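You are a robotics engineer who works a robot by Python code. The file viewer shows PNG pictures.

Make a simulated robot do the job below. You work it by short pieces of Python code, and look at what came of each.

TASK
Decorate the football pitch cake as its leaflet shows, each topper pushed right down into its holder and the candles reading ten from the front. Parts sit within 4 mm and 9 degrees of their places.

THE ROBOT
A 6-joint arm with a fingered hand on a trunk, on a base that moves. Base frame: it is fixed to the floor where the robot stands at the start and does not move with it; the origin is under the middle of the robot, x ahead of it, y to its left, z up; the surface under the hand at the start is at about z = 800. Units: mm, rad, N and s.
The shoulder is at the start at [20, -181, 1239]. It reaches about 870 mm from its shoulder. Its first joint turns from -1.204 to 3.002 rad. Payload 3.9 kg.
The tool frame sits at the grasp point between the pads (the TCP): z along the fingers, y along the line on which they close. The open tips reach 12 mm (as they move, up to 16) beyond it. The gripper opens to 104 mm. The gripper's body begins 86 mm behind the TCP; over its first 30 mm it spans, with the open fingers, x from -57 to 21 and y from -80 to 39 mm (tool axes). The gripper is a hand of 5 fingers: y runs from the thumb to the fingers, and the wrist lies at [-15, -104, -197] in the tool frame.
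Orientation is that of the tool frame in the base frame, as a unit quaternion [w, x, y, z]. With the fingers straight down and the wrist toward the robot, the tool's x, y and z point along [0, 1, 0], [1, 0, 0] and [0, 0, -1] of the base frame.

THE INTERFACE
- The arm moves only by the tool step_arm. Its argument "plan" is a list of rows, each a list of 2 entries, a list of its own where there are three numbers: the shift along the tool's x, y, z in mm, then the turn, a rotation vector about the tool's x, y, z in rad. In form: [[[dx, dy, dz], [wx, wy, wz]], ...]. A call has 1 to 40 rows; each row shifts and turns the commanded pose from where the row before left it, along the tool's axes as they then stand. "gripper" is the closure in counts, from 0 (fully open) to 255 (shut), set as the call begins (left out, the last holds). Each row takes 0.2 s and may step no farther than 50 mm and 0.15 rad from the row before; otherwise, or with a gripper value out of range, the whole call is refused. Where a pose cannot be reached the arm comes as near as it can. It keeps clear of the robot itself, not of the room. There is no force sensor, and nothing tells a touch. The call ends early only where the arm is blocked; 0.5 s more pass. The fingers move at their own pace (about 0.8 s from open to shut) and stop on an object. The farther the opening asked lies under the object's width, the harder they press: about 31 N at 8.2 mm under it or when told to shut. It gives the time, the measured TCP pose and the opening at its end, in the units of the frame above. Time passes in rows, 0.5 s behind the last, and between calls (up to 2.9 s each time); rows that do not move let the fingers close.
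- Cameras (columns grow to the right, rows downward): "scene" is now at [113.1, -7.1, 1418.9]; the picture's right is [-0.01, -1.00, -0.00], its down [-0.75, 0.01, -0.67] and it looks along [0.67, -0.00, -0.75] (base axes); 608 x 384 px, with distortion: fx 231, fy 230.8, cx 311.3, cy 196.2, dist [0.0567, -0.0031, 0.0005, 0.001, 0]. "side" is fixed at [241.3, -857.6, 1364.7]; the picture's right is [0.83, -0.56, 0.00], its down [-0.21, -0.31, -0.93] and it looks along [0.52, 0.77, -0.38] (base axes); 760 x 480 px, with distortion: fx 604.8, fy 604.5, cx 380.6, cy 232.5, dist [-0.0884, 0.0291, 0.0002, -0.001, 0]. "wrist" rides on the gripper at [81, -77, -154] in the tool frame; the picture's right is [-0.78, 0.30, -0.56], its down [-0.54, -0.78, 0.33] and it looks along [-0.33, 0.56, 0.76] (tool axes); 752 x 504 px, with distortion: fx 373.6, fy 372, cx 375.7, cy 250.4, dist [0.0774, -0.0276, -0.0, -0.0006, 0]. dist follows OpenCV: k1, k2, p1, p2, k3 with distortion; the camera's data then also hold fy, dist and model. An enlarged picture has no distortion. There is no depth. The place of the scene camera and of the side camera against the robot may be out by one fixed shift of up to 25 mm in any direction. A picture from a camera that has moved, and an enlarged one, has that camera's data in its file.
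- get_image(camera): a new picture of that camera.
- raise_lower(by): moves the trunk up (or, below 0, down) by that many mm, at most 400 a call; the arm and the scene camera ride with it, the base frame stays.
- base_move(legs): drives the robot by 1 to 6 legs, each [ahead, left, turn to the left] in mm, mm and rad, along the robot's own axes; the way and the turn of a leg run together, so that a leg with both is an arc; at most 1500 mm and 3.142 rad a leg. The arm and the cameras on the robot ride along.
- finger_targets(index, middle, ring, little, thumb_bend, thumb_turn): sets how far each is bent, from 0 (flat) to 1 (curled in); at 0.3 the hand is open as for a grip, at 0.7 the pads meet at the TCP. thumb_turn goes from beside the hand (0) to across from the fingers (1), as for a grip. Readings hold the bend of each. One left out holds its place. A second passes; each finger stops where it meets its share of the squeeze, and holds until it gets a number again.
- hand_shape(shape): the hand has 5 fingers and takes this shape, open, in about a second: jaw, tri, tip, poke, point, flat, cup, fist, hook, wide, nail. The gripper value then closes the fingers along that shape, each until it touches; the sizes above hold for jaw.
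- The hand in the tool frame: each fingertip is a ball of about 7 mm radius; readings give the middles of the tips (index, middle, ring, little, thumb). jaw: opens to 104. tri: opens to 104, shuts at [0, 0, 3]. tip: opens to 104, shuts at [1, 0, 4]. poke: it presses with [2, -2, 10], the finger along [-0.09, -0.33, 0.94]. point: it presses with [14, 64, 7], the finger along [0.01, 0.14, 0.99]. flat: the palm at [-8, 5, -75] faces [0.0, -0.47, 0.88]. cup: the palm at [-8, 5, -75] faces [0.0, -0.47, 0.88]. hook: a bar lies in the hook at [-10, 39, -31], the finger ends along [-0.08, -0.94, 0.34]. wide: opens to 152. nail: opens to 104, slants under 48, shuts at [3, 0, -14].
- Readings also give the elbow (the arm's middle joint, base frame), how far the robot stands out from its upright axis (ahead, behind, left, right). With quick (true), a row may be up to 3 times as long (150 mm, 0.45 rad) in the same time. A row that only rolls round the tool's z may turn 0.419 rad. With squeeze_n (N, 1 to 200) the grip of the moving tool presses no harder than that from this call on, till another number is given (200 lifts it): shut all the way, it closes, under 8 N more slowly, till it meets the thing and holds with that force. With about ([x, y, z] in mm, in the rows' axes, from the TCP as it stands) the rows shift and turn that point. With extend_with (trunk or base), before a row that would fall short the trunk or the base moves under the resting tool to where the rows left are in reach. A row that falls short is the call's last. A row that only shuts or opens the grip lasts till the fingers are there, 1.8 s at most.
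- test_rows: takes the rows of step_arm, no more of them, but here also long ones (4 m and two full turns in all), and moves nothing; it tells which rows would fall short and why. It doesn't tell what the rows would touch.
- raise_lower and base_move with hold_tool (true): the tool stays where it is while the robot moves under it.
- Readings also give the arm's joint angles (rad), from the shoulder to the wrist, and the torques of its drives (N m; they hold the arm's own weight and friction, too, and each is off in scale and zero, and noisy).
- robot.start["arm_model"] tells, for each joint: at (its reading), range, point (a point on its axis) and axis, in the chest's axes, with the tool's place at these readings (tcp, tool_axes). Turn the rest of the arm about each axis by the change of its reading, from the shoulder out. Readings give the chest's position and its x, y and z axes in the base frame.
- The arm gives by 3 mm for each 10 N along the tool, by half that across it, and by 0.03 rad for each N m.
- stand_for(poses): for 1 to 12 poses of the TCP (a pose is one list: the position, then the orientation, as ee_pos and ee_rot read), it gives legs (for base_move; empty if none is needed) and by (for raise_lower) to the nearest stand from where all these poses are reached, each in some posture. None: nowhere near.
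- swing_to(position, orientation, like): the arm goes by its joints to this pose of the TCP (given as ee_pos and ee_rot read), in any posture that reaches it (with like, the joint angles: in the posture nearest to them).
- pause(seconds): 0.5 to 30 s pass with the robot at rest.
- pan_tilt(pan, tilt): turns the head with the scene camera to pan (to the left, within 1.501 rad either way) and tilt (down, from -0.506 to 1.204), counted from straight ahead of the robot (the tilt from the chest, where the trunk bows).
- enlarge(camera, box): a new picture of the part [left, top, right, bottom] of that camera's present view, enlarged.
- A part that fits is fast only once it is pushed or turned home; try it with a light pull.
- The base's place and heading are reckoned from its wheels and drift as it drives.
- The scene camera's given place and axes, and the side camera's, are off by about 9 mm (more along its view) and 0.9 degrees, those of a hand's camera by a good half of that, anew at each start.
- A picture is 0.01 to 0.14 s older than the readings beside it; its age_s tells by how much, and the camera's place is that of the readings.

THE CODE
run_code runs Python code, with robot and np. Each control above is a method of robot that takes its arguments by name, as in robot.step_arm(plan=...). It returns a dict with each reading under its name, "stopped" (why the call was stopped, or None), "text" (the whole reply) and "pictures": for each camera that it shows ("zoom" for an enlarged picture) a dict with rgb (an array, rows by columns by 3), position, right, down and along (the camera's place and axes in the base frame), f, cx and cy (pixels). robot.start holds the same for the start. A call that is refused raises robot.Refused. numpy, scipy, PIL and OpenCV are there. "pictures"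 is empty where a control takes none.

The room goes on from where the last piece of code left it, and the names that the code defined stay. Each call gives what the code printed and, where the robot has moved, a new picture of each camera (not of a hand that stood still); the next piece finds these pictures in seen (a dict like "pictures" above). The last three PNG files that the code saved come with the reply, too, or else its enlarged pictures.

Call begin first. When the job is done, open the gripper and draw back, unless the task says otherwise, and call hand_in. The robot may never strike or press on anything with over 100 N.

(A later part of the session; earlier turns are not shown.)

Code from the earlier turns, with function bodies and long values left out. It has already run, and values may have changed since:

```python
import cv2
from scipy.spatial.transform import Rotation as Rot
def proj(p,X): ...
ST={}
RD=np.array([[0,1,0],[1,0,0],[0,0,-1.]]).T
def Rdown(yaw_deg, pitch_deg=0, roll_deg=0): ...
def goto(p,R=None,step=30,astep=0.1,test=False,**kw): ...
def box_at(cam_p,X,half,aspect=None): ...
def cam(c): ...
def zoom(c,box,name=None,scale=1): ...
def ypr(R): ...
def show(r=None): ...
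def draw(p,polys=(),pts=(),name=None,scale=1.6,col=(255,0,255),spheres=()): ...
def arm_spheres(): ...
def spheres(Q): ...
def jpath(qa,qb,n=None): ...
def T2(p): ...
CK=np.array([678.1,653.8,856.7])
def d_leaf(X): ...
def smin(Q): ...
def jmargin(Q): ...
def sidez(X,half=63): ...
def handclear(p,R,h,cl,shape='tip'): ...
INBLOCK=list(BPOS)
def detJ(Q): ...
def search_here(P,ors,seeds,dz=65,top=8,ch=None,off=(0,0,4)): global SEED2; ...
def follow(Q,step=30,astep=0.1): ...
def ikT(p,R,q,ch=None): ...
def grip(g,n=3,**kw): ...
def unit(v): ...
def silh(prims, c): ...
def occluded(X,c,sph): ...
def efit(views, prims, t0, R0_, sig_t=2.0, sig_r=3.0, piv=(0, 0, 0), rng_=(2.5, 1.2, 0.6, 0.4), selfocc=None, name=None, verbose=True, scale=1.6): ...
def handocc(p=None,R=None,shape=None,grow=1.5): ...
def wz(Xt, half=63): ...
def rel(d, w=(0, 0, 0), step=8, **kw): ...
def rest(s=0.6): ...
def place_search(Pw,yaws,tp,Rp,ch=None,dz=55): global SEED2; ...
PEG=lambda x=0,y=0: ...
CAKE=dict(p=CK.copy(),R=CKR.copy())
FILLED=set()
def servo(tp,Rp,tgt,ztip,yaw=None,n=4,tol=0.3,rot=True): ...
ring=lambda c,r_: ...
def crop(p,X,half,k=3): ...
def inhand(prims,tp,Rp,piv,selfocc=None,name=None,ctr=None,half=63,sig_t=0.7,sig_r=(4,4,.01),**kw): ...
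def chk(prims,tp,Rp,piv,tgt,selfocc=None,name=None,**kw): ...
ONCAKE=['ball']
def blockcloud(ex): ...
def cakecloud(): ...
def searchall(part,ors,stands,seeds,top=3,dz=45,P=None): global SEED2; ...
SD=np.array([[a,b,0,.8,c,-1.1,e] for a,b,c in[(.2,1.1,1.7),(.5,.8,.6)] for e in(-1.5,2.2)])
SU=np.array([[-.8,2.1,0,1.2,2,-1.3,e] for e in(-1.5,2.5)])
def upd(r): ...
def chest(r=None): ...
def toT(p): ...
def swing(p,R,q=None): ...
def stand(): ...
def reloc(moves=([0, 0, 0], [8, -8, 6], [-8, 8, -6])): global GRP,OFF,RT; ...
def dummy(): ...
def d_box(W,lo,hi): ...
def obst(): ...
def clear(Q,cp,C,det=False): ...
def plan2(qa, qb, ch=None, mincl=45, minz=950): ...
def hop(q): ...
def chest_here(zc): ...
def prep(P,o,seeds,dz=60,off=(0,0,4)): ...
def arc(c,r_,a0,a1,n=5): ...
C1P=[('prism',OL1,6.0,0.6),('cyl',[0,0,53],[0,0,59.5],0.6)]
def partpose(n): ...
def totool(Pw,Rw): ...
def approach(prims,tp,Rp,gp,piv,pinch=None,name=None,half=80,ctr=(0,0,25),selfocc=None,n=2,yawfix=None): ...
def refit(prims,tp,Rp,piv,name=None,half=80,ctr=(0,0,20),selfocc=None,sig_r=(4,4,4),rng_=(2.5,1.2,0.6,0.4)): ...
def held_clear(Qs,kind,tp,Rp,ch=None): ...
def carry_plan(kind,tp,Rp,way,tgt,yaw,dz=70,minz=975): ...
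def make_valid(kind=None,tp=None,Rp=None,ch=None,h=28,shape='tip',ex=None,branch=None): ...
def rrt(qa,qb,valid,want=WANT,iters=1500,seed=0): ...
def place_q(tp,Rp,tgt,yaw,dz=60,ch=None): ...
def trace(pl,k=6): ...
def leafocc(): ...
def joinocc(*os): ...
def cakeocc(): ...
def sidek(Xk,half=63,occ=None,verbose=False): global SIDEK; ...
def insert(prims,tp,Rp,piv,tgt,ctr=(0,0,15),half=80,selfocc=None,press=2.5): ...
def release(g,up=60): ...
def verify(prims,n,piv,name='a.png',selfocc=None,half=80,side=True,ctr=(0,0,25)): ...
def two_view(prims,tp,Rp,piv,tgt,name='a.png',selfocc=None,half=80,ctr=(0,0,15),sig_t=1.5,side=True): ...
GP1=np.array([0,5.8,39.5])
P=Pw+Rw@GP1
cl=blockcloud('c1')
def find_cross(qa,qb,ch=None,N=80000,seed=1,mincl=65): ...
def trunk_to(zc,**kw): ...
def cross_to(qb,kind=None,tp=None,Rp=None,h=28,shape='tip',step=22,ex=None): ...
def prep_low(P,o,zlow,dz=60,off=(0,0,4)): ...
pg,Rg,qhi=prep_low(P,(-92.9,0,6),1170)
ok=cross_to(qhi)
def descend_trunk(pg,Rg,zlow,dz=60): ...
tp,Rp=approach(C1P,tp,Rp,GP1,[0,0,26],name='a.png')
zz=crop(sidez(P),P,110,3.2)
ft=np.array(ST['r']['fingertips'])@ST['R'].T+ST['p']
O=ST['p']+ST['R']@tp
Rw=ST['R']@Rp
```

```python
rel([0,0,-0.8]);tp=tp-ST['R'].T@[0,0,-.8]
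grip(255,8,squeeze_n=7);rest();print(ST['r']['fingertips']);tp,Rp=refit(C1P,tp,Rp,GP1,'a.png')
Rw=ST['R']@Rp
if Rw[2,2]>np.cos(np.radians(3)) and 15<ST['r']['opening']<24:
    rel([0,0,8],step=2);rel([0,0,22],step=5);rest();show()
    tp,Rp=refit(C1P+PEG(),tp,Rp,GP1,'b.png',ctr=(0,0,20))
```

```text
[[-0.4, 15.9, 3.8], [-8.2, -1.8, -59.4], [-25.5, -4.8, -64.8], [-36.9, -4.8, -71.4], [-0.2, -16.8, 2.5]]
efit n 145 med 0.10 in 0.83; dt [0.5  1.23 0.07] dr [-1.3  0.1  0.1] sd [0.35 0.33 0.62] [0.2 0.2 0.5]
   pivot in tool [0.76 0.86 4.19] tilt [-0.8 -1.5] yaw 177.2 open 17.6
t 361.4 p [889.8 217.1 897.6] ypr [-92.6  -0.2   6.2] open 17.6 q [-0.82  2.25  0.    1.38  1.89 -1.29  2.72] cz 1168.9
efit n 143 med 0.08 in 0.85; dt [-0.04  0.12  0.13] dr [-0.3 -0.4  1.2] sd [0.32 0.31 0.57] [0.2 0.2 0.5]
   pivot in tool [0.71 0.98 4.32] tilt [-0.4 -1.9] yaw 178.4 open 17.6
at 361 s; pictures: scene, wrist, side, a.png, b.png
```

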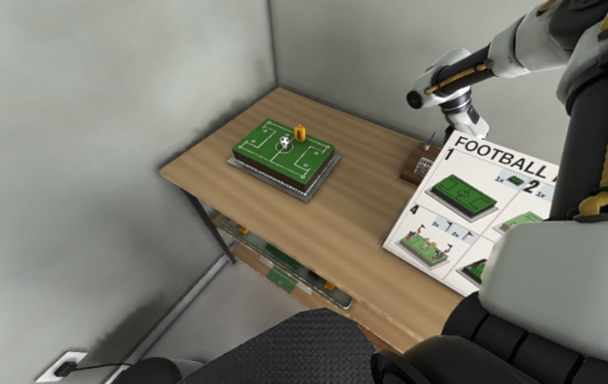

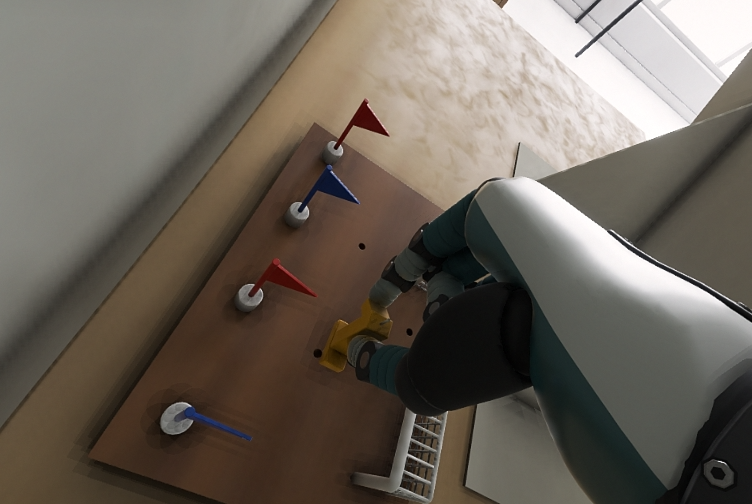

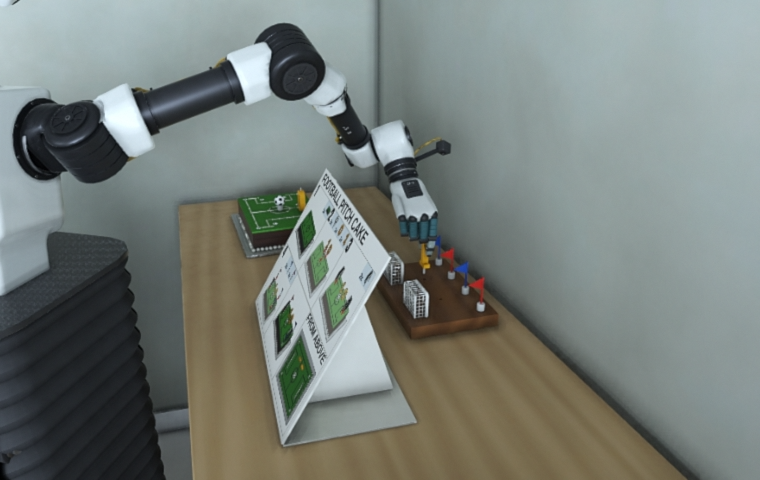

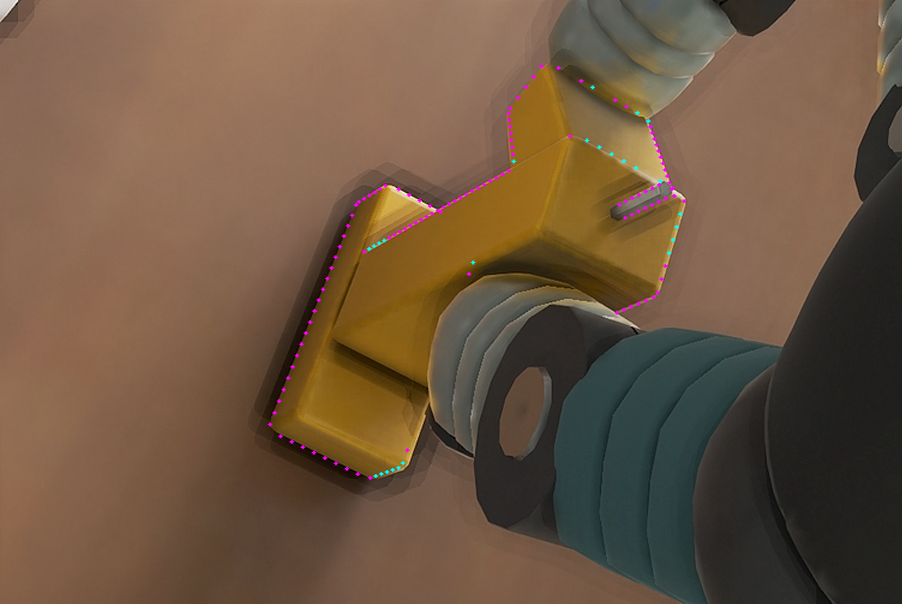

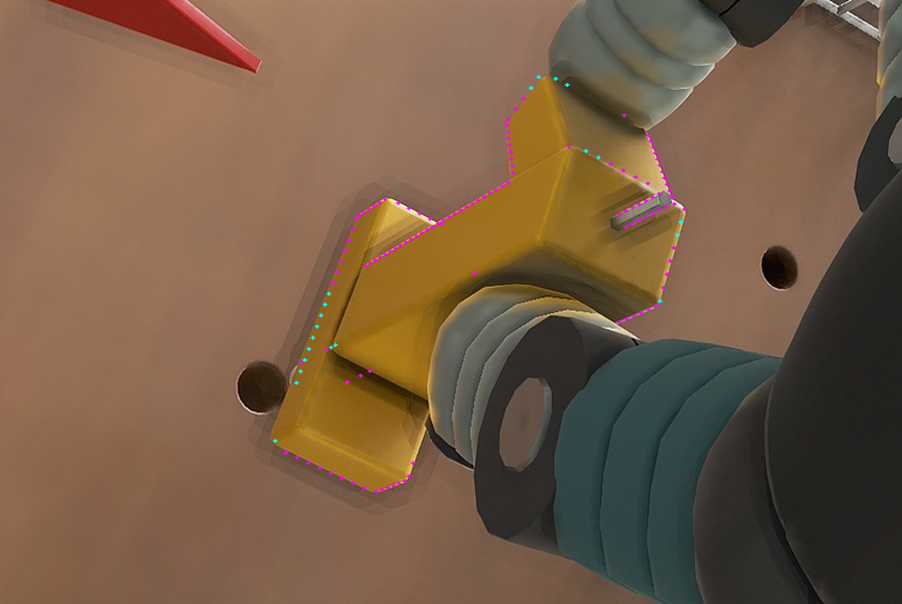

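```python
INBLOCK.remove('c1')
rel([0,0,30],step=8);trunk_to(1340)
def place_hi(tp,Rp,tgt,yaw,zlow,dz=70):
    ch=chest_here(zlow);poses,out=place_search(CAKE['p']+CAKE['R']@np.r_[tgt,0],[yaw],tp,Rp,dz=dz,ch=ch);pp,Rq=poses[0];q=out[5][0];z0=ST['r']['chest position'][2];rows=[]
    for s in np.linspace(0,dz,5): q,e=ikT(pp+[0,0,s],Rq,q,ch)
    for zc in np.linspace(zlow,z0,4):
        c_=chest_here(zc);q,e=ikT(pp+[0,0,dz+zc-zlow],Rq,q,c_);rows.append([zc,e,*[float(a[0]) for a in clear(q[None],*c_,True)],smin(q[None])[0],jmargin(q[None])[0]])
    print(np.array(rows).round(1).tolist());return pp,Rq,q
pp,Rq,qhi=place_hi(tp,Rp,[52,24],0.2,1240)
ck=cakecloud();print('fingers vs cake toppers, closed/open',handclear(pp,Rq,16.5,ck),handclear(pp,Rq,21,ck))
ok=cross_to(qhi,'c1',tp,Rp,h=17,step=18);rest();show()
tp,Rp=refit(C1P,tp,Rp,GP1,'a.png')
```

```text
t 365.3 p [ 890.9  216.  1096.3] ypr [-92.6  -0.2   6.2] open 19.0 q [-0.95  2.33  0.    1.27  2.   -1.31  2.63] cz 1343.7
0.2 [89.  2.  6.] score 67 leaf 67 wall 212 smin 43 jm 0.54[ 1.04  0.21  0.    0.76  0.63 -1.31 -0.69]
[[1240.0, 0.0, 123.7, 211.6, 135.6, 55.2, 0.5], [1274.6, 0.0, 141.7, 211.6, 169.9, 52.0, 0.6], [1309.1, 0.0, 160.4, 211.6, 204.3, 48.4, 0.6], [1343.7, 0.0, 182.2, 211.6, 238.7, 44.6, 0.6]]
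fingers vs cake toppers, closed/open 5.507054823722147 1.232981738144133
63422 9062 841
path n 26 min leaf/wall/hand/smin/jm/down [148.12  30.66  70.    19.46   0.22   0.94] ends [145.9  31.7  70.   48.2   0.2   1. ] [190.   62.6  70.   19.5   0.7   0.9]
path n 26 min leaf/wall/hand/smin/jm/down [67.93 76.98 70.   33.37  0.45  0.91] ends [101.   81.7  70.   30.    0.4   0.9] [175.5 213.9  70.   44.6   0.6   1. ]
t 374.5 p [ 870.5  267.7 1087.3] ypr [  2.9 -22.6   8.7] open 19.2 q [ 0.31  1.18  0.    1.45  1.04 -1.57  0.9 ] cz 1343.2
path n 26 min leaf/wall/hand/smin/jm/down [69.24 77.03 70.   33.8   0.44  0.91] ends [101.2  81.3  70.   30.5   0.4   0.9] [176.3 215.   70.   44.6   0.6   1. ]
t 383.5 p [ 735.6  679.7 1071.9] ypr [89.3  2.   6.3] open 19.3 q [ 1.1   0.22  0.    0.79  0.61 -1.43 -0.64] cz 1343.5
efit n 140 med 0.06 in 0.86; dt [ 0.22 -0.07  0.02] dr [ 0.3  0.8 -1. ] sd [0.32 0.3  0.57] [0.2 0.2 0.4]
   pivot in tool [0.94 0.91 4.34] tilt [ 1.2 -0.6] yaw -0.6 open 19.3
at 383 s; pictures: scene, wrist, side, a.png
```

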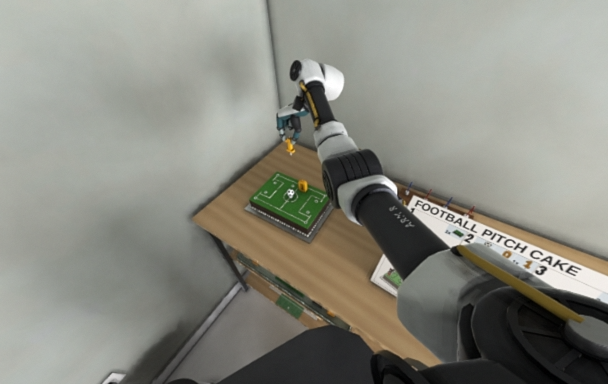

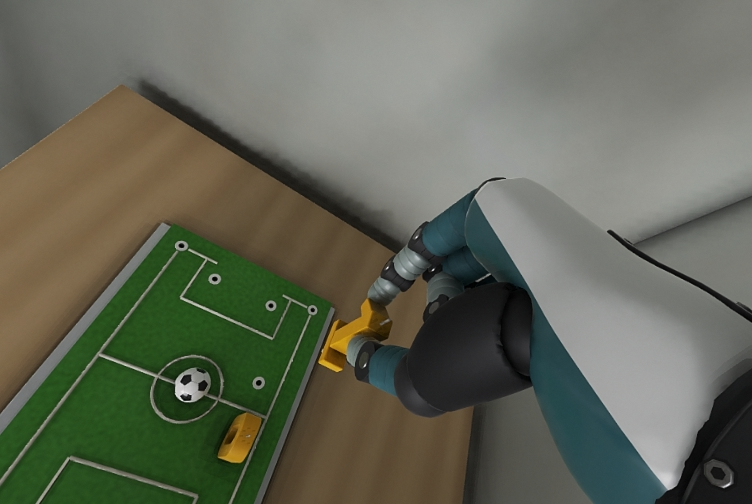

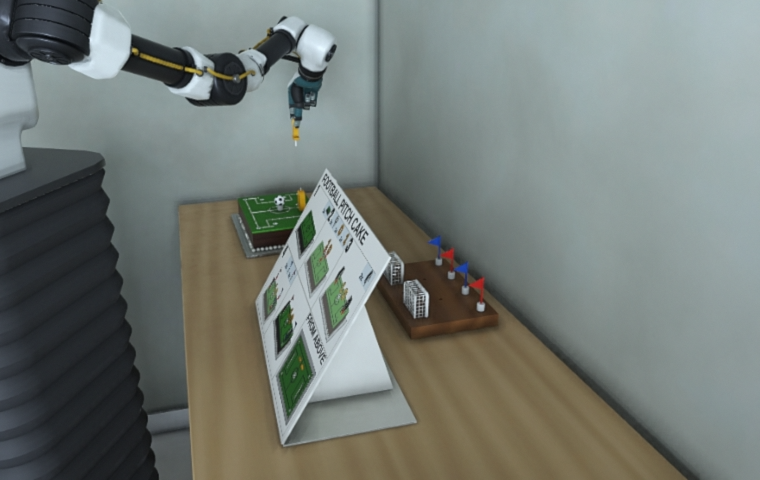

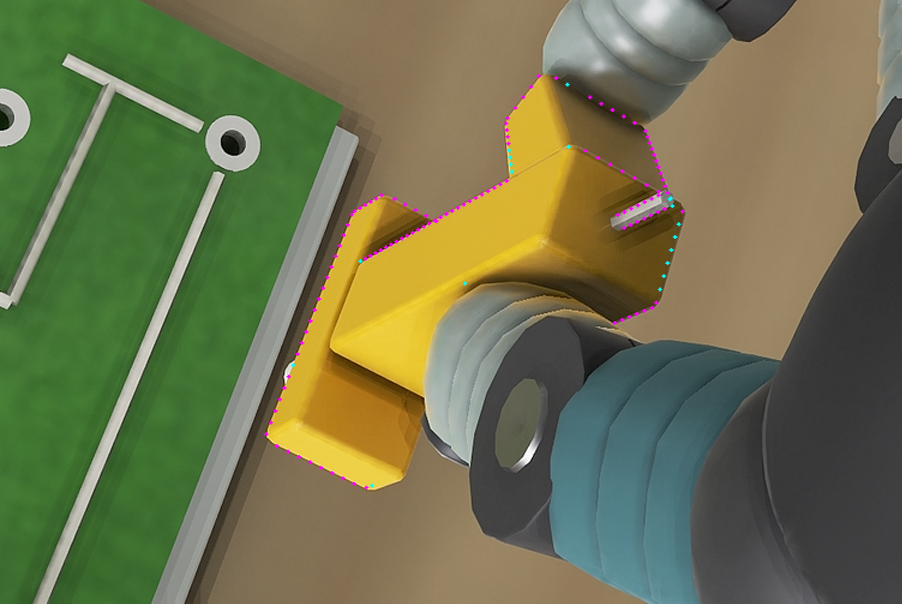

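```python
goto(pp+[0,0,70+1343.5-1240],Rq);trunk_to(1290);trunk_to(1240);rest()
tp,Rp=two_view(C1P+PEG(),tp,Rp,GP1,[52,24],name='a.png',ctr=(0,0,20))
servo(tp,Rp,[52,24],4.,yaw=0,n=3);show()
tp2,Rp2=two_view(C1P+PEG(),tp,Rp,GP1,[52,24],name='b.png',ctr=(0,0,20))
```

```text
t 385.7 p [ 729.5  681.  1022.1] ypr [89.5  2.   5.7] open 19.3 q [ 1.08  0.21  0.    0.87  0.6  -1.46 -0.61] cz 1288.4
t 387.0 p [731.  680.  973.3] ypr [89.3  1.8  5.9] open 19.3 q [ 1.07  0.22  0.    0.93  0.61 -1.48 -0.59] cz 1241.7
efit n 148 med 0.09 in 0.84; efit n 131 med 0.05 in 0.87; dt [-0.44 -0.38  1.03] dr [ 0.1 -0.4  1.4] sd [0.08 0.11 0.17] [0.2 0.1 0.4]
tip [-2.45 -1.11 54.49] seat [-2.31 -1.24 72.48] tilt [ 0.4 -0.4] yaw 0.6
tip [-2.45 -1.11 54.48] seat [-2.31 -1.24 72.48] tilt [ 0.4 -0.4] yaw 0.6
tip [ 0.29 -1.24  2.68] seat [ 0.28 -1.3  20.68] tilt [-0.  -0.2] yaw -0.3
tip [-0.37  1.07  4.05] seat [-0.4   1.01 22.04] tilt [-0.1 -0.2] yaw -0.4
tip [ 0.24 -0.19  3.74] seat [ 0.23 -0.25 21.74] tilt [-0.  -0.2] yaw -0.3
t 392.4 p [732.2 682.3 921.8] ypr [88.5  1.5  5.4] open 19.3 q [ 1.04  0.21  0.    0.83  0.6  -1.36 -0.65] cz 1241.7
efit n 154 med 0.06 in 0.88; efit n 93 med 0.08 in 0.92; dt [-0.12 -0.23  0.18] dr [ 0.2  0.  -1.2] sd [0.08 0.11 0.18] [0.2 0.1 0.3]
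tip [-0.05 -0.25  3.91] seat [-0.04 -0.36 21.91] tilt [ 0.  -0.4] yaw -1.5
at 392 s; pictures: scene, wrist, side, a.png, b.png
```

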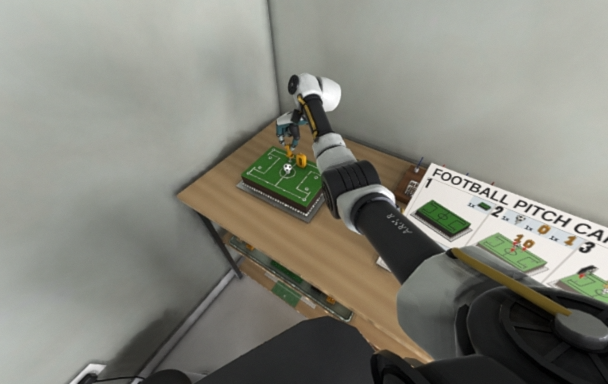

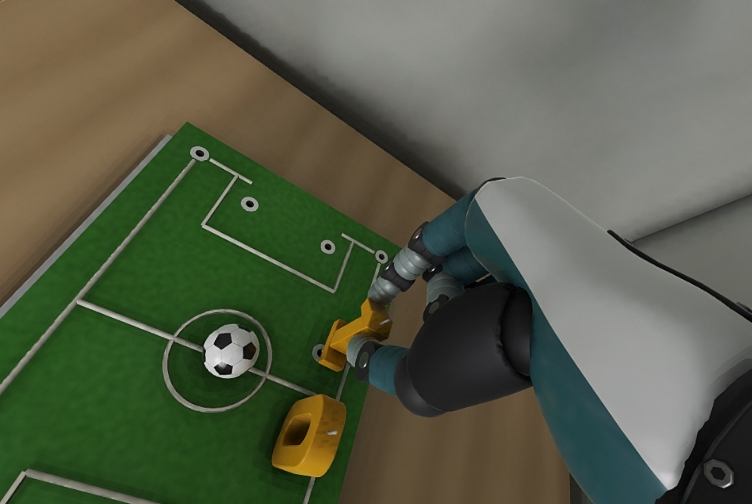

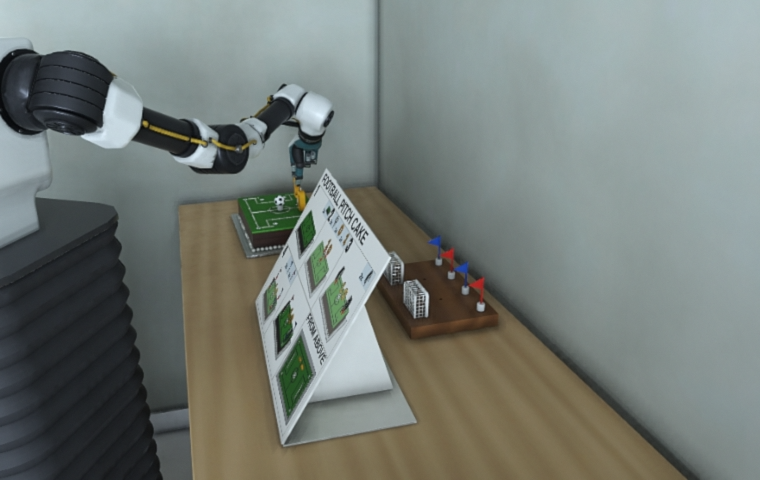

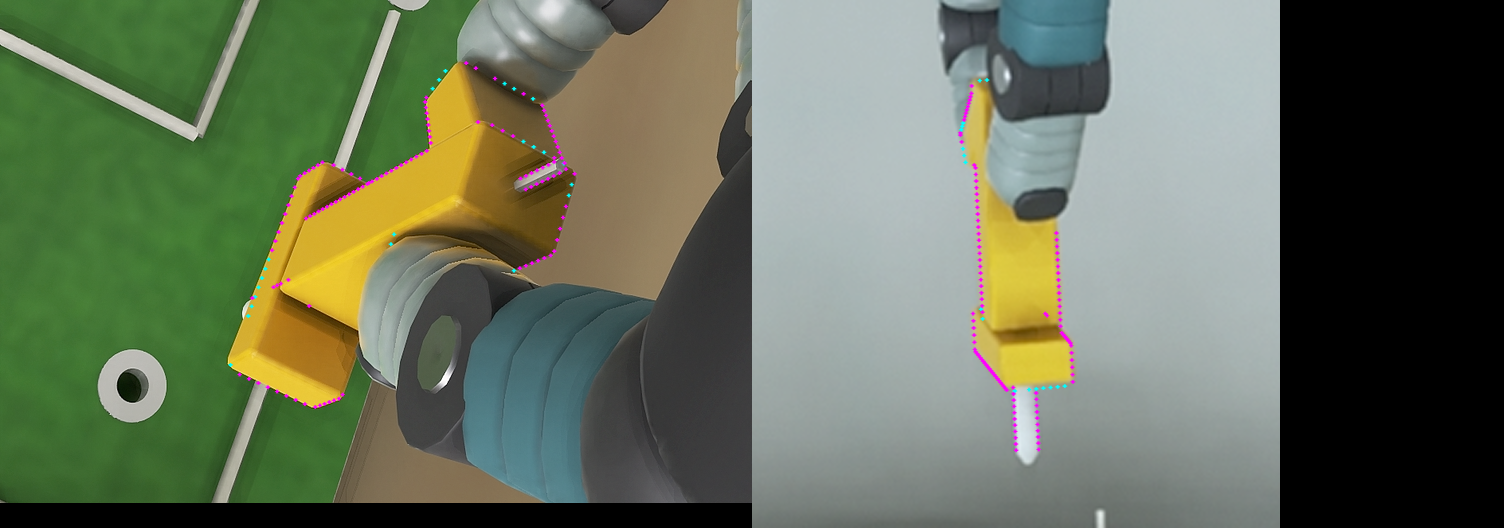

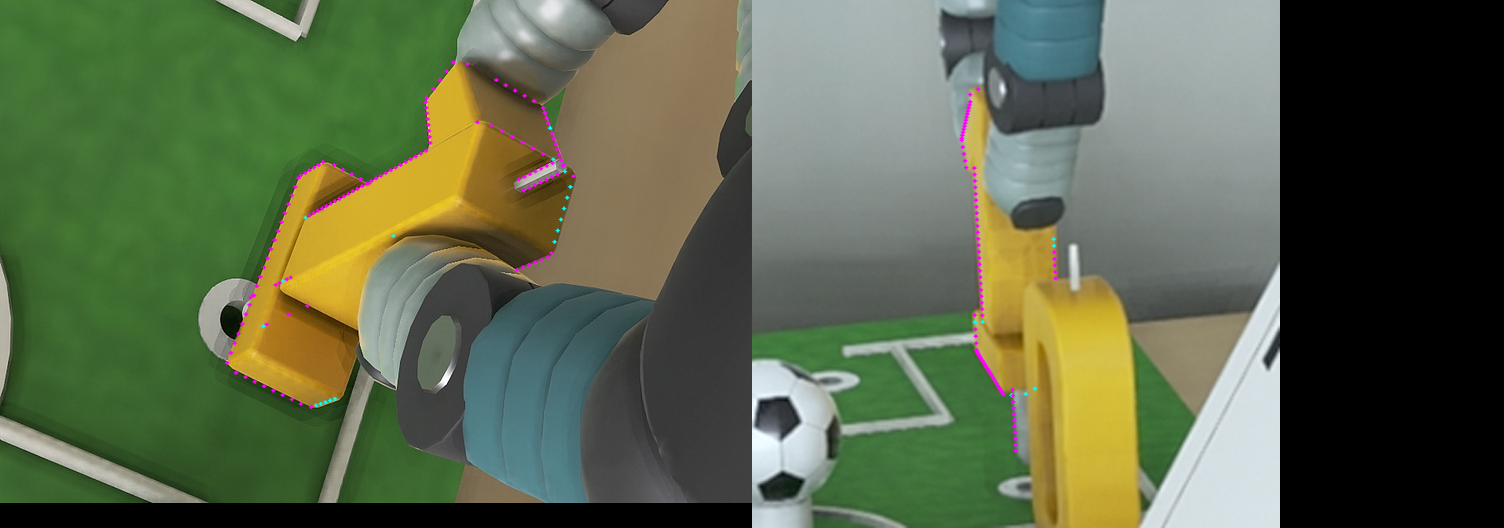

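```python
tp,Rp=tp2,Rp2
ok=insert(C1P,tp,Rp,GP1,[52,24],ctr=(0,0,20))
r=upd(robot.pan_tilt(pan=-0.1,tilt=0.7));sc=cam('scene');zoom('scene',box_at(sc,CK+[52,0,30],51),'b.png',1.5);
```

```text
seat [-0.  -0.4 21.9] part [-0.1 -0.4 21.9] tilt [ 0.1 -0.3] yaw -1.6 slip 0.1 rot 0.2 tq 19.71 7.44
seat [-0.9 -0.6 14.5] part [-0.9 -0.6 14.6] tilt [ 0.2 -0. ] yaw -1.7 slip 0.2 rot 0.4 tq 19.5 7.71
seat [0.2 0.5 8.6] part [0.2 0.4 8.6] tilt [ 0.1 -0.1] yaw -1.8 slip 0.1 rot 0.3 tq 19.05 7.88
seat [ 0.9 -0.   3.2] part [ 0.7 -0.1  3.2] tilt [ 0.4 -0.1] yaw -1.7 slip 0.1 rot 0.5 tq 19.24 7.67
seat [-0.3  1.2  0.2] part [-0.4  0.9  0.3] tilt [0.1 0.4] yaw -1.8 slip 0.1 rot 0.7 tq 19.78 7.49
seat [-0.2  1.1 -1. ] part [-0.3  1.  -0.9] tilt [ 0.4 -0. ] yaw -1.7 slip 0.2 rot 0.5 tq 19.53 7.24
seat [ 0.   0.8 -1.5] part [-0.1  0.9 -1.2] tilt [0.5 0.1] yaw -1.8 slip 0.5 rot 0.7 tq 18.02 6.46
at 403 s; pictures: scene, wrist, side, b.png
```

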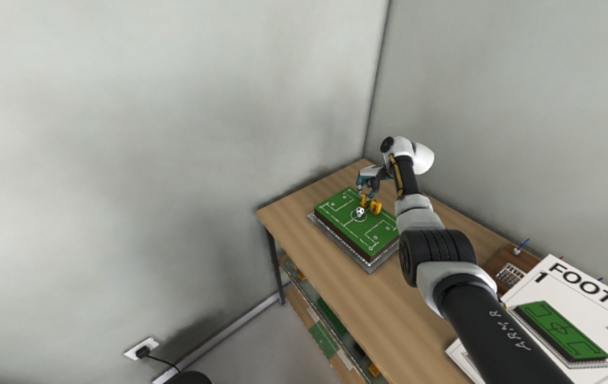

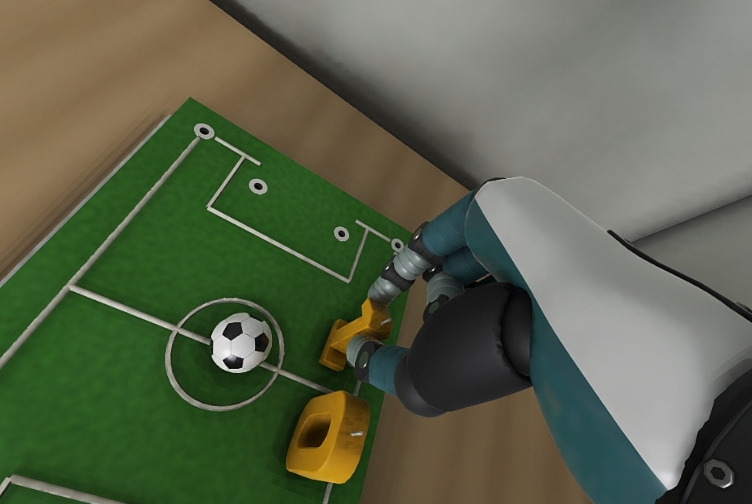

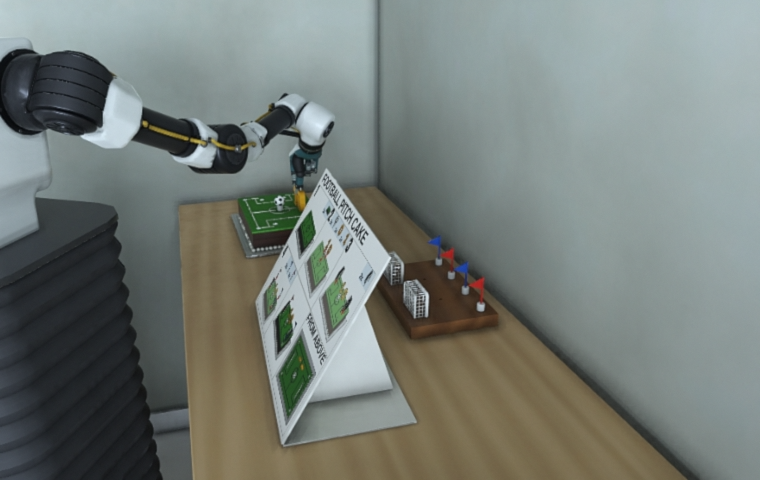

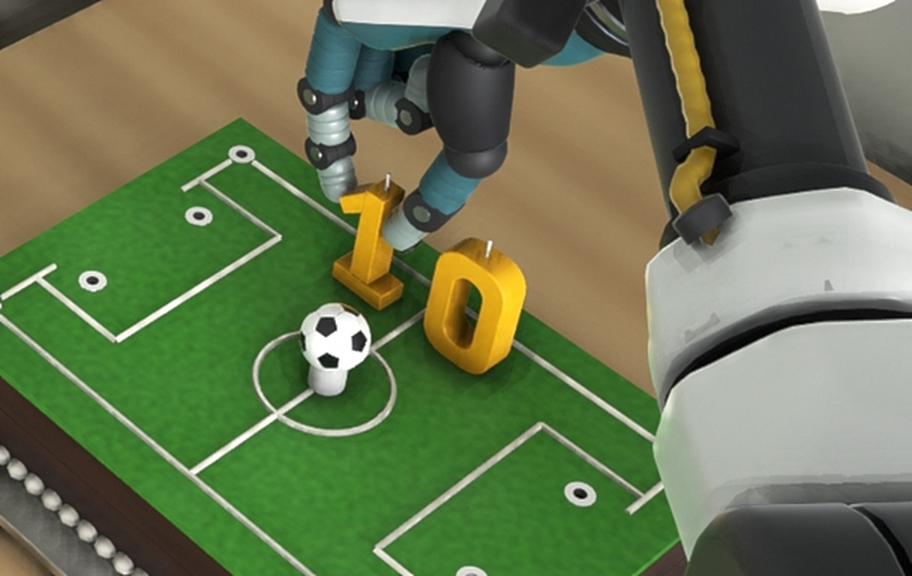

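```python
rel([0.1,-0.5,1.5],w=(0,0,1.7),step=1);release(184,60);FILLED.add('k1');ONCAKE.append('c1');OB=obst()
verify(C1P,'c1',[0,0,26]);show()
```

```text
t 405.7 p [731.9 682.9 897.4] ypr [90.3  1.4  5.5] open 28.5 q [ 1.06  0.2   0.    0.71  0.62 -1.3  -0.73] cz 1241.7
holders ['gLf', 'gLb', 'FL', 'BL'] rms 0.01 cake at [679.  652.5 856.3] drot [-0.   -0.07  0.11]
efit n 176 med 0.08 in 0.84; efit n 131 med 0.05 in 0.95; dt [ 0.24 -0.02 -0.64] dr [-0.2  0.5 -0.1] sd [0.05 0.08 0.14] [0.2 0.1 0.3]
tip [ -0.16  -0.15 -18.64] seat [ 0.01 -0.09 -0.64] tilt [0.5 0.2] yaw -0.1
t 409.1 p [731.5 682.3 958.1] ypr [90.3  1.4  5.5] open 28.5 q [ 1.08  0.21  0.    0.87  0.6  -1.45 -0.63] cz 1241.7
at 409 s; pictures: scene, wrist, side, a.png
```

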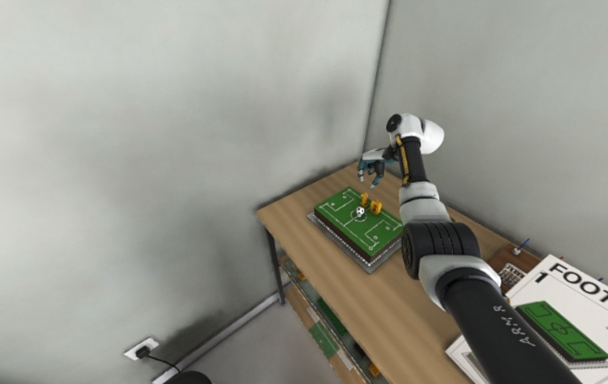

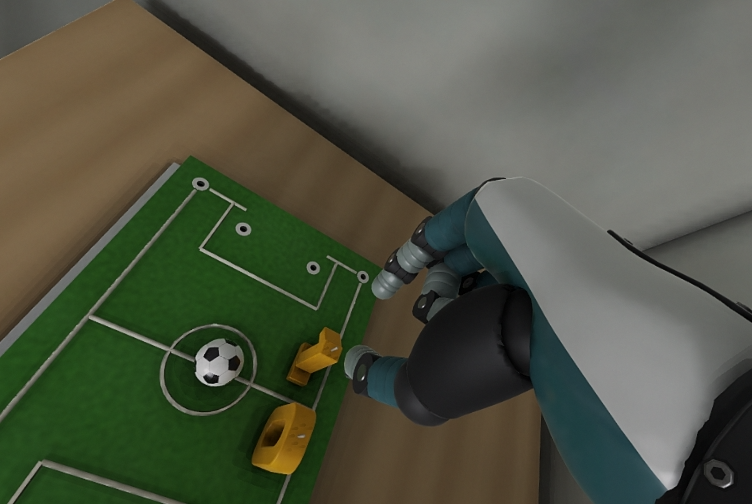

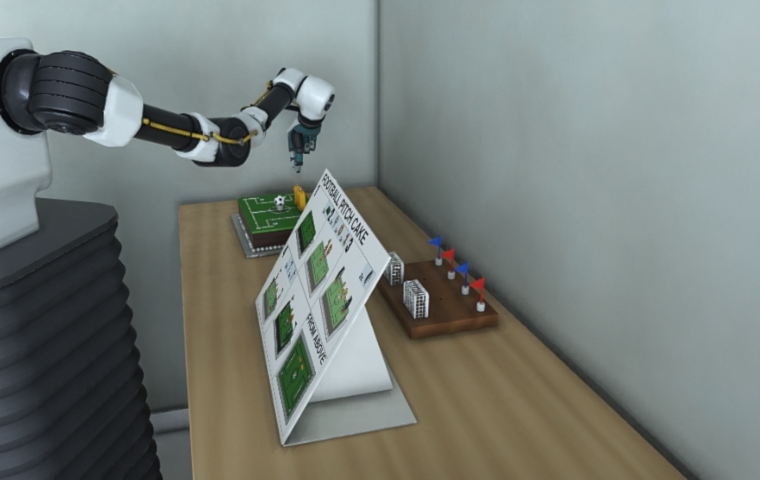

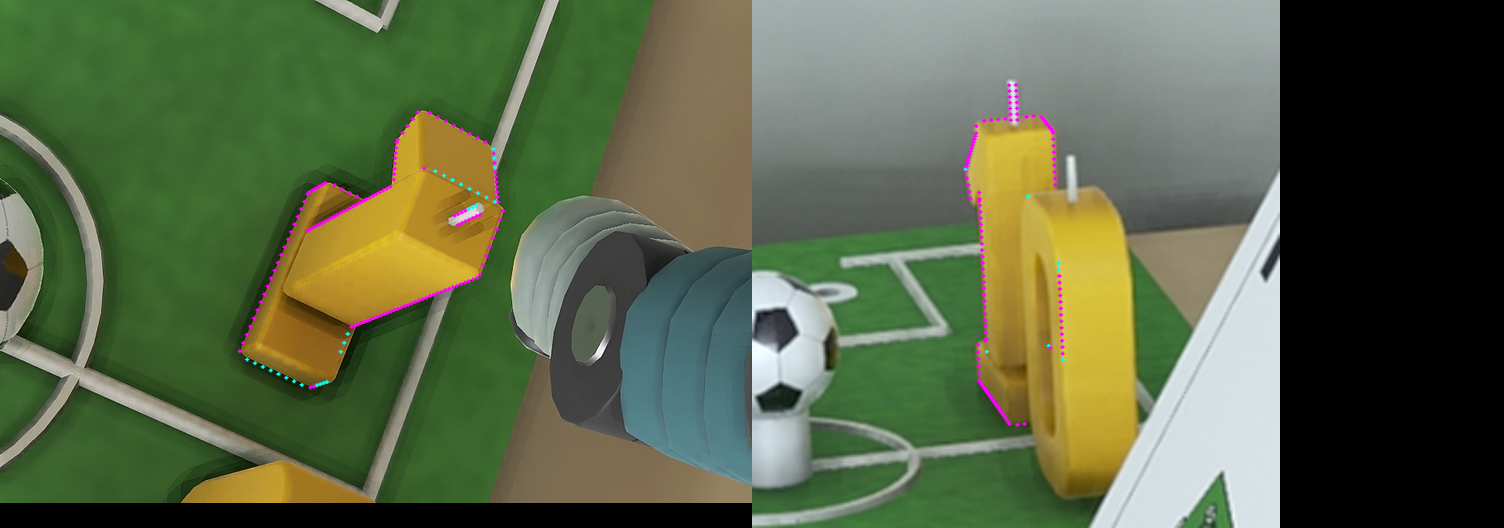

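```python
GPG=np.array([-11,0,32.])
GOALP=[('cyl',[0,-27,44],[0,27,44],3.),('cyl',[-22,-28,44],[-22,28,44],1.5)]+sum([[('cyl',[0,y,1],[0,y,41],3.),('cyl',[-22,y,2],[-22,y,42],1.5),('cyl',[-19.5,y,44],[-4,y,44],.7)] for y in(-30,30)],[])
GOALP+=[('cyl',[-19.5,y,44],[-4,y,44],.7) for y in(-15,0,15)]
for n in('g1','g2'):
    Pw,Rw=partpose(n);P=Pw+Rw@GPG
    for zc in(1270,1290,1315,1340):
        print(n,'down',zc,end=' ');best=search_here(P,[(87.1,0,r_) for r_ in range(0,25,3)],SD,dz=45,top=1,ch=chest_here(zc));print('' if best[0] else '',end='')
    for zc in(1150,1170,1190):
        print(n,'up',zc,end=' ');best=search_here(P,[(-92.9,0,r_) for r_ in range(-24,6,3)],SU,dz=60,top=1,ch=chest_here(zc))
```

```text
g1 down 1270 (87.1, 0, 9) score 31 leaf 31 wall 103 smin 15 jm 0.35 [-0.08  1.29  0.    0.79  2.13 -1.31 -1.43]
g1 down 1290 (87.1, 0, 6) score 31 leaf 31 wall 113 smin 17 jm 0.34 [-0.13  1.27  0.    0.82  2.14 -1.23 -1.47]
g1 down 1315 (87.1, 0, 6) score 31 leaf 31 wall 113 smin 19 jm 0.60 [ 0.05  1.16  0.    0.68  1.95 -1.3  -1.52]
g1 down 1340 (87.1, 0, 3) score 21 leaf 21 wall 124 smin 19 jm 0.62 [ 0.06  1.11  0.    0.66  1.92 -1.24 -1.58]
g1 up 1150 (-92.9, 0, -21) score 43 leaf 43 wall 19 smin 30 jm 0.22 [-0.76  2.    0.    1.24  1.97 -1.55  2.22]
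g1 up 1170 (-92.9, 0, -18) score 45 leaf 45 wall 26 smin 29 jm 0.28 [-0.82  2.    0.    1.27  1.96 -1.47  2.28]
g1 up 1190 (-92.9, 0, -18) score 48 leaf 48 wall 26 smin 33 jm 0.17 [-0.98  2.08  0.    1.21  2.08 -1.38  2.24]
g2 down 1270 (87.1, 0, 3) score 9 leaf 9 wall 120 smin 28 jm 0.89 [ 0.02  1.18  0.    1.2   1.8  -1.08 -1.04]
g2 down 1290 (87.1, 0, 3) score 9 leaf 9 wall 120 smin 34 jm 0.89 [ 0.08  1.11  0.    1.13  1.72 -1.11 -1.08]
g2 down 1315 (87.1, 0, 3) score 11 leaf 11 wall 120 smin 39 jm 0.86 [ 0.15  1.02  0.    1.03  1.64 -1.15 -1.15]
g2 down 1340 (87.1, 0, 9) score 18 leaf 22 wall 99 smin 7 jm 0.45 [ 0.57  0.88  0.    0.49  1.41 -1.35 -1.4 ]
g2 up 1150 (-92.9, 0, -9) score 53 leaf 53 wall 45 smin 50 jm 0.20 [-0.92  2.37  0.    1.29  2.23 -1.35  2.47]
g2 up 1170 (-92.9, 0, -9) score 53 leaf 53 wall 45 smin 49 jm 0.13 [-1.02  2.4   0.    1.24  2.29 -1.31  2.45]
g2 up 1190 (-92.9, 0, -3) score 52 leaf 52 wall 62 smin 49 jm 0.11 [-1.04  2.4   0.    1.33  2.19 -1.2   2.61]
at 409 s; pictures: none, as the robot has not moved
```

```python
trunk_to(1315);grip(68)
Pw,Rw=partpose('g1');P=Pw+Rw@GPG
pg,Rg,qg,qp=prep(P,(87.1,0,6),SD,dz=45)
S_,rad=spheres(np.array([qg,qp]));cp,C=chest();print((d_leaf(S_@C.T+cp)-rad).round())
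pl=rrt(ST['q'].copy(),qp,make_valid(h=44,branch=-1));trace(pl)
ok=follow(pl[2],step=20,astep=.09);show()
if ok:
    goto(pg+[0,0,42],Rg,step=10);rest();show()
    tp,Rp=totool(Pw,Rw);z=wz(tp+Rp@[-11,0,25],100)
    tp,Rp=efit([(z,handocc())],GOALP,tp,Rp,sig_t=2,sig_r=[.3,.3,1],piv=[-11,0,26],rng_=(2.5,1.2,.6,.4),name='a.png',scale=1.3);print('part at',ST['p']+ST['R']@tp,ypr(ST['R']@Rp@RD))
    zz=sidez([780,130,1000],150);draw(zz,spheres=arm_spheres(),name='b.png',scale=1.1)
```

```text
t 410.7 p [ 731.9  683.8 1030.6] ypr [90.3  1.4  5.8] open 28.5 q [ 1.1   0.2   0.    0.76  0.6  -1.4  -0.67] cz 1314.4
(87.1, 0, 6) score 31 leaf 31 wall 113 smin 19 jm 0.62 [ 0.06  1.15  0.    0.68  1.94 -1.3  -1.51]
[[333. 290. 247. 204. 161. 120.  95. 112.  75.  50.  34.  37.  54.  73.  98. 128. 130. 118. 130.  36.  88. 143. 154. 168. 169. 190. 187.]
 [340. 301. 263. 226. 190. 156. 129. 157. 120. 101.  87.  85.  90.  99. 115. 137. 141. 120. 121.  31.  80. 127. 133. 145. 147. 168. 164.]]
path n 33 min leaf/wall/hand/smin/jm/down [34.54 72.89 23.21 21.87  0.62  0.93] ends [164.5 210.4  70.   42.6   0.6   1. ] [ 34.5 109.4  23.8  22.9   0.6   1. ]
752 663 1022 (89 2 4) | 870 513 997 (88 9 -7) | 907 411 1011 (96 7 -20) | 878 326 950 (99 3 -11) | 854 207 908 (93 1 -1) | 843 102 908 (83 -3 4)
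t 424.6 p [831.5 108.7 901.9] ypr [87.1  0.1  5.7] open 77.2 q [-0.25  1.35  0.    0.9   2.26 -1.18 -1.45] cz 1315.3
t 425.8 p [825.9 109.8 900.5] ypr [87.2 -0.3  6.2] open 77.2 q [-0.3   1.37  0.    0.93  2.3  -1.15 -1.44] cz 1315.3
efit n 347 med 0.14 in 0.63; dt [-0.38  1.61  3.48] dr [-0.2 -0.2  3.3] sd [0.19 0.16 0.36] [0.2 0.2 0.1]
part at [837.731 111.755 819.229] [ 0.417  0.191 -0.187]
at 426 s; pictures: scene, wrist, side, a.png, b.png
```

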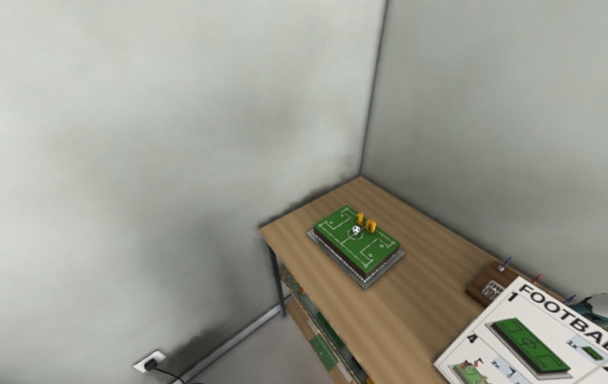

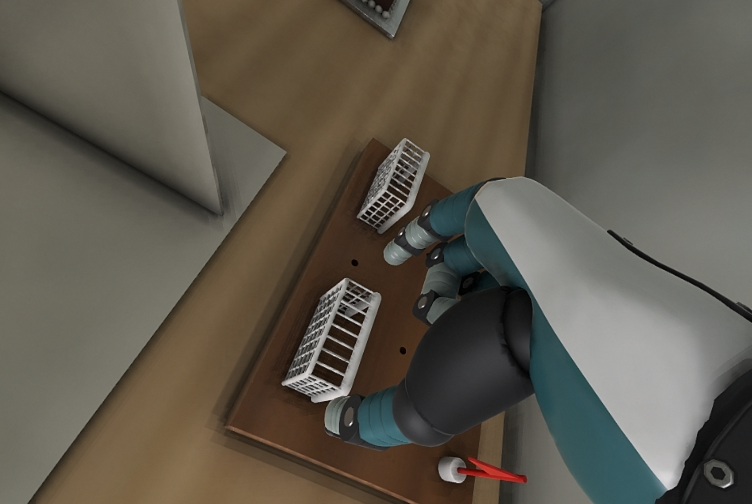

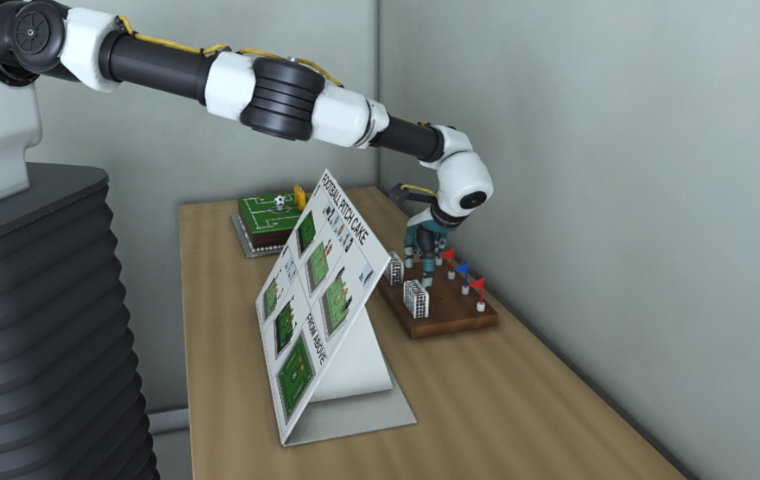

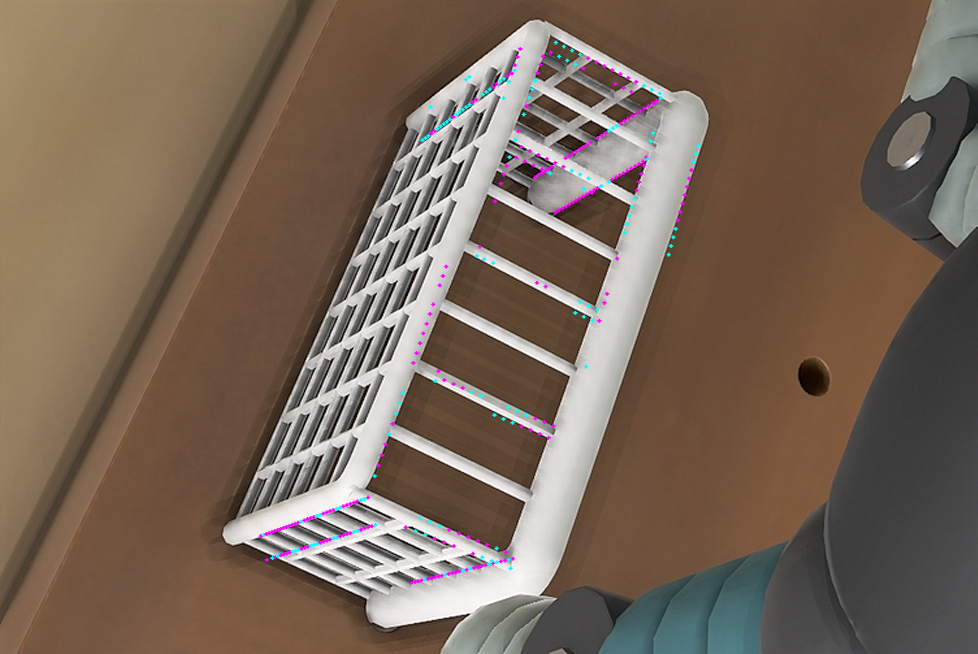

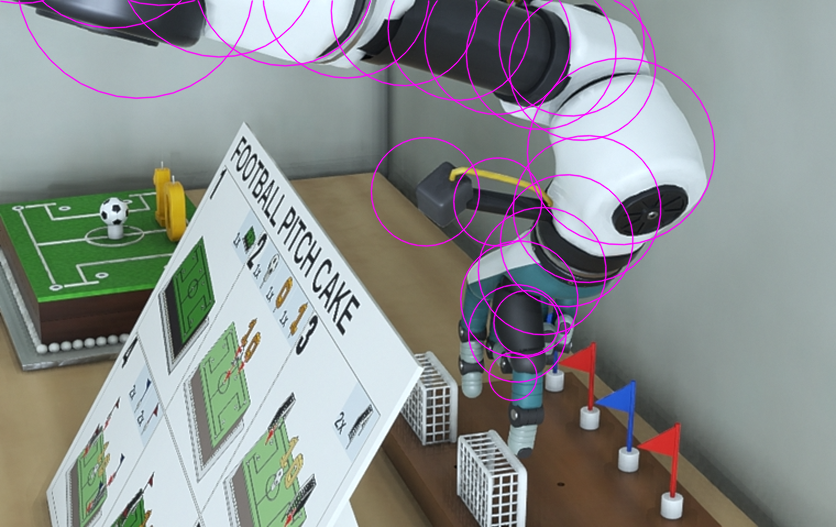

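```python
_silh=silh
def silh(prims,c):
    if prims and prims[0][0]=='hull':
        P,Tn=_silh(prims[0][1],c);d=P-c;n=unit(d.mean(0));a=unit(np.cross(n,[.3,.5,1]));b=np.cross(n,a);uv=np.c_[d@a,d@b]/(d@n)[:,None]*np.linalg.norm(d.mean(0))
        hl=cv2.convexHull(uv.astype(np.float32));k=np.array([cv2.pointPolygonTest(hl,(float(x),float(y)),True)<0.12 for x,y in uv]);P,Tn=P[k],Tn[k]
        if len(prims)>1:
            P2,T2_=_silh(prims[1:],c);P,Tn=np.vstack([P,P2]),np.vstack([Tn,T2_])
        return P,Tn
    return _silh(prims,c)
GFR=[('cyl',[0,-28.5,44],[0,28.5,44],3.),('cyl',[-22,-29,44],[-22,29,44],1.5),('cyl',[-22,-28,1.5],[-22,28,1.5],.7)]
for y in(-30,30): GFR+=[('cyl',[0,y,.5],[0,y,42],3.),('cyl',[-22,y,1.5],[-22,y,43],1.5),('cyl',[-20,y,44],[-3,y,44],.7),('cyl',[-20,y,1.5],[-3,y,1.5],.7),('sph',np.array([0,y*.985,43.5]),3.),('sph',np.array([-22,y,44.]),1.5),('sph',np.array([-22,y,1.5]),1.5),('circ',[0,y,0],3.,1)]
GH=[('hull',GFR)]
GTOP=[('cyl',[-19,y,44],[-4.5,y,44],.65) for y in np.arange(-22.5,23,7.5)]
def coarse(p,prims,t0,R0_,span=4,step=.8,oc=None):
    c=R0_.T@(p['position']-t0);P,Tn=silh(prims,c);X=P@R0_.T+t0;k=~occluded(X,p['position'],oc);X,Tn=X[k],Tn[k]
    uv=proj(p,X);tn=proj(p,X+.2*Tn@R0_.T)-uv;tn/=np.linalg.norm(tn,axis=1)[:,None];n=np.c_[-tn[:,1],tn[:,0]];n*=np.sign(((uv-uv.mean(0))*n).sum(1))[:,None]
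    ppm=p['f']/((X.mean(0)-p['position'])@p['along']);im=cv2.GaussianBlur(p['rgb'].min(2).astype(np.float32),(0,0),.3*ppm);best=(-1e9,None)
    sm=lambda Q:cv2.remap(im,Q[None,:,0].astype(np.float32),Q[None,:,1].astype(np.float32),cv2.INTER_LINEAR)[0]
    ray_=unit(X.mean(0)-p['position']);a=unit(np.cross(ray_,p['down']));b=np.cross(ray_,a)
    for dz in(-3,0,3):
        for i in np.arange(-span,span+.01,step):
            for j in np.arange(-span,span+.01,step):
                d=a*i+b*j+ray_*dz;u=proj(p,X+d);s=(sm(u-.6*ppm*n)-np.maximum(np.maximum(sm(u+.7*ppm*n),sm(u+2*ppm*n)),sm(u+3.5*ppm*n))).mean()
                if s>best[0]:best=(s,d)
    return t0+best[1]
def fitgoal(tp,Rp,name=None,sig_r=(.3,.3,1),pegs=False,do_coarse=True,verbose=True):
    z=wz(tp+Rp@[-11,0,18],100);oc=handocc(grow=2.5)
    if do_coarse: tp=coarse(z,GH,tp,Rp,oc=oc)
    t1,R1=efit([(z,oc)],GH,tp,Rp,sig_t=2,sig_r=sig_r,piv=GPG,rng_=(1.2,.8),verbose=False)
    t1,R1=efit([(z,oc)],GH+GTOP,t1,R1,sig_t=1.5,sig_r=sig_r,piv=GPG,rng_=(.5,.4),name=name,scale=1.3,verbose=verbose)
    Rw=ST['R']@R1;print('   grasp pt in tool',(t1+R1@GPG).round(2),'at',(ST['p']+ST['R']@t1).round(1),'tilt',np.degrees(Rw[:2,2]).round(1),'yaw %.1f'%np.degrees(np.arctan2(Rw[1,0],Rw[0,0])),'open',ST['r']['opening']);return t1,R1
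tp,Rp=fitgoal(*totool(Pw,Rw),name='a.png')
```

```text
efit n 302 med 0.03 in 0.99; dt [ 0.09  0.01 -0.2 ] dr [-0.1 -0.  -0.1] sd [0.12 0.11 0.24] [0.1 0.2 0.1]
   grasp pt in tool [-2.42  1.14 44.67] at [834.5 110.2 823.8] tilt [0. 0.] yaw -3.1 open 77.2
at 426 s; pictures: a.png
```

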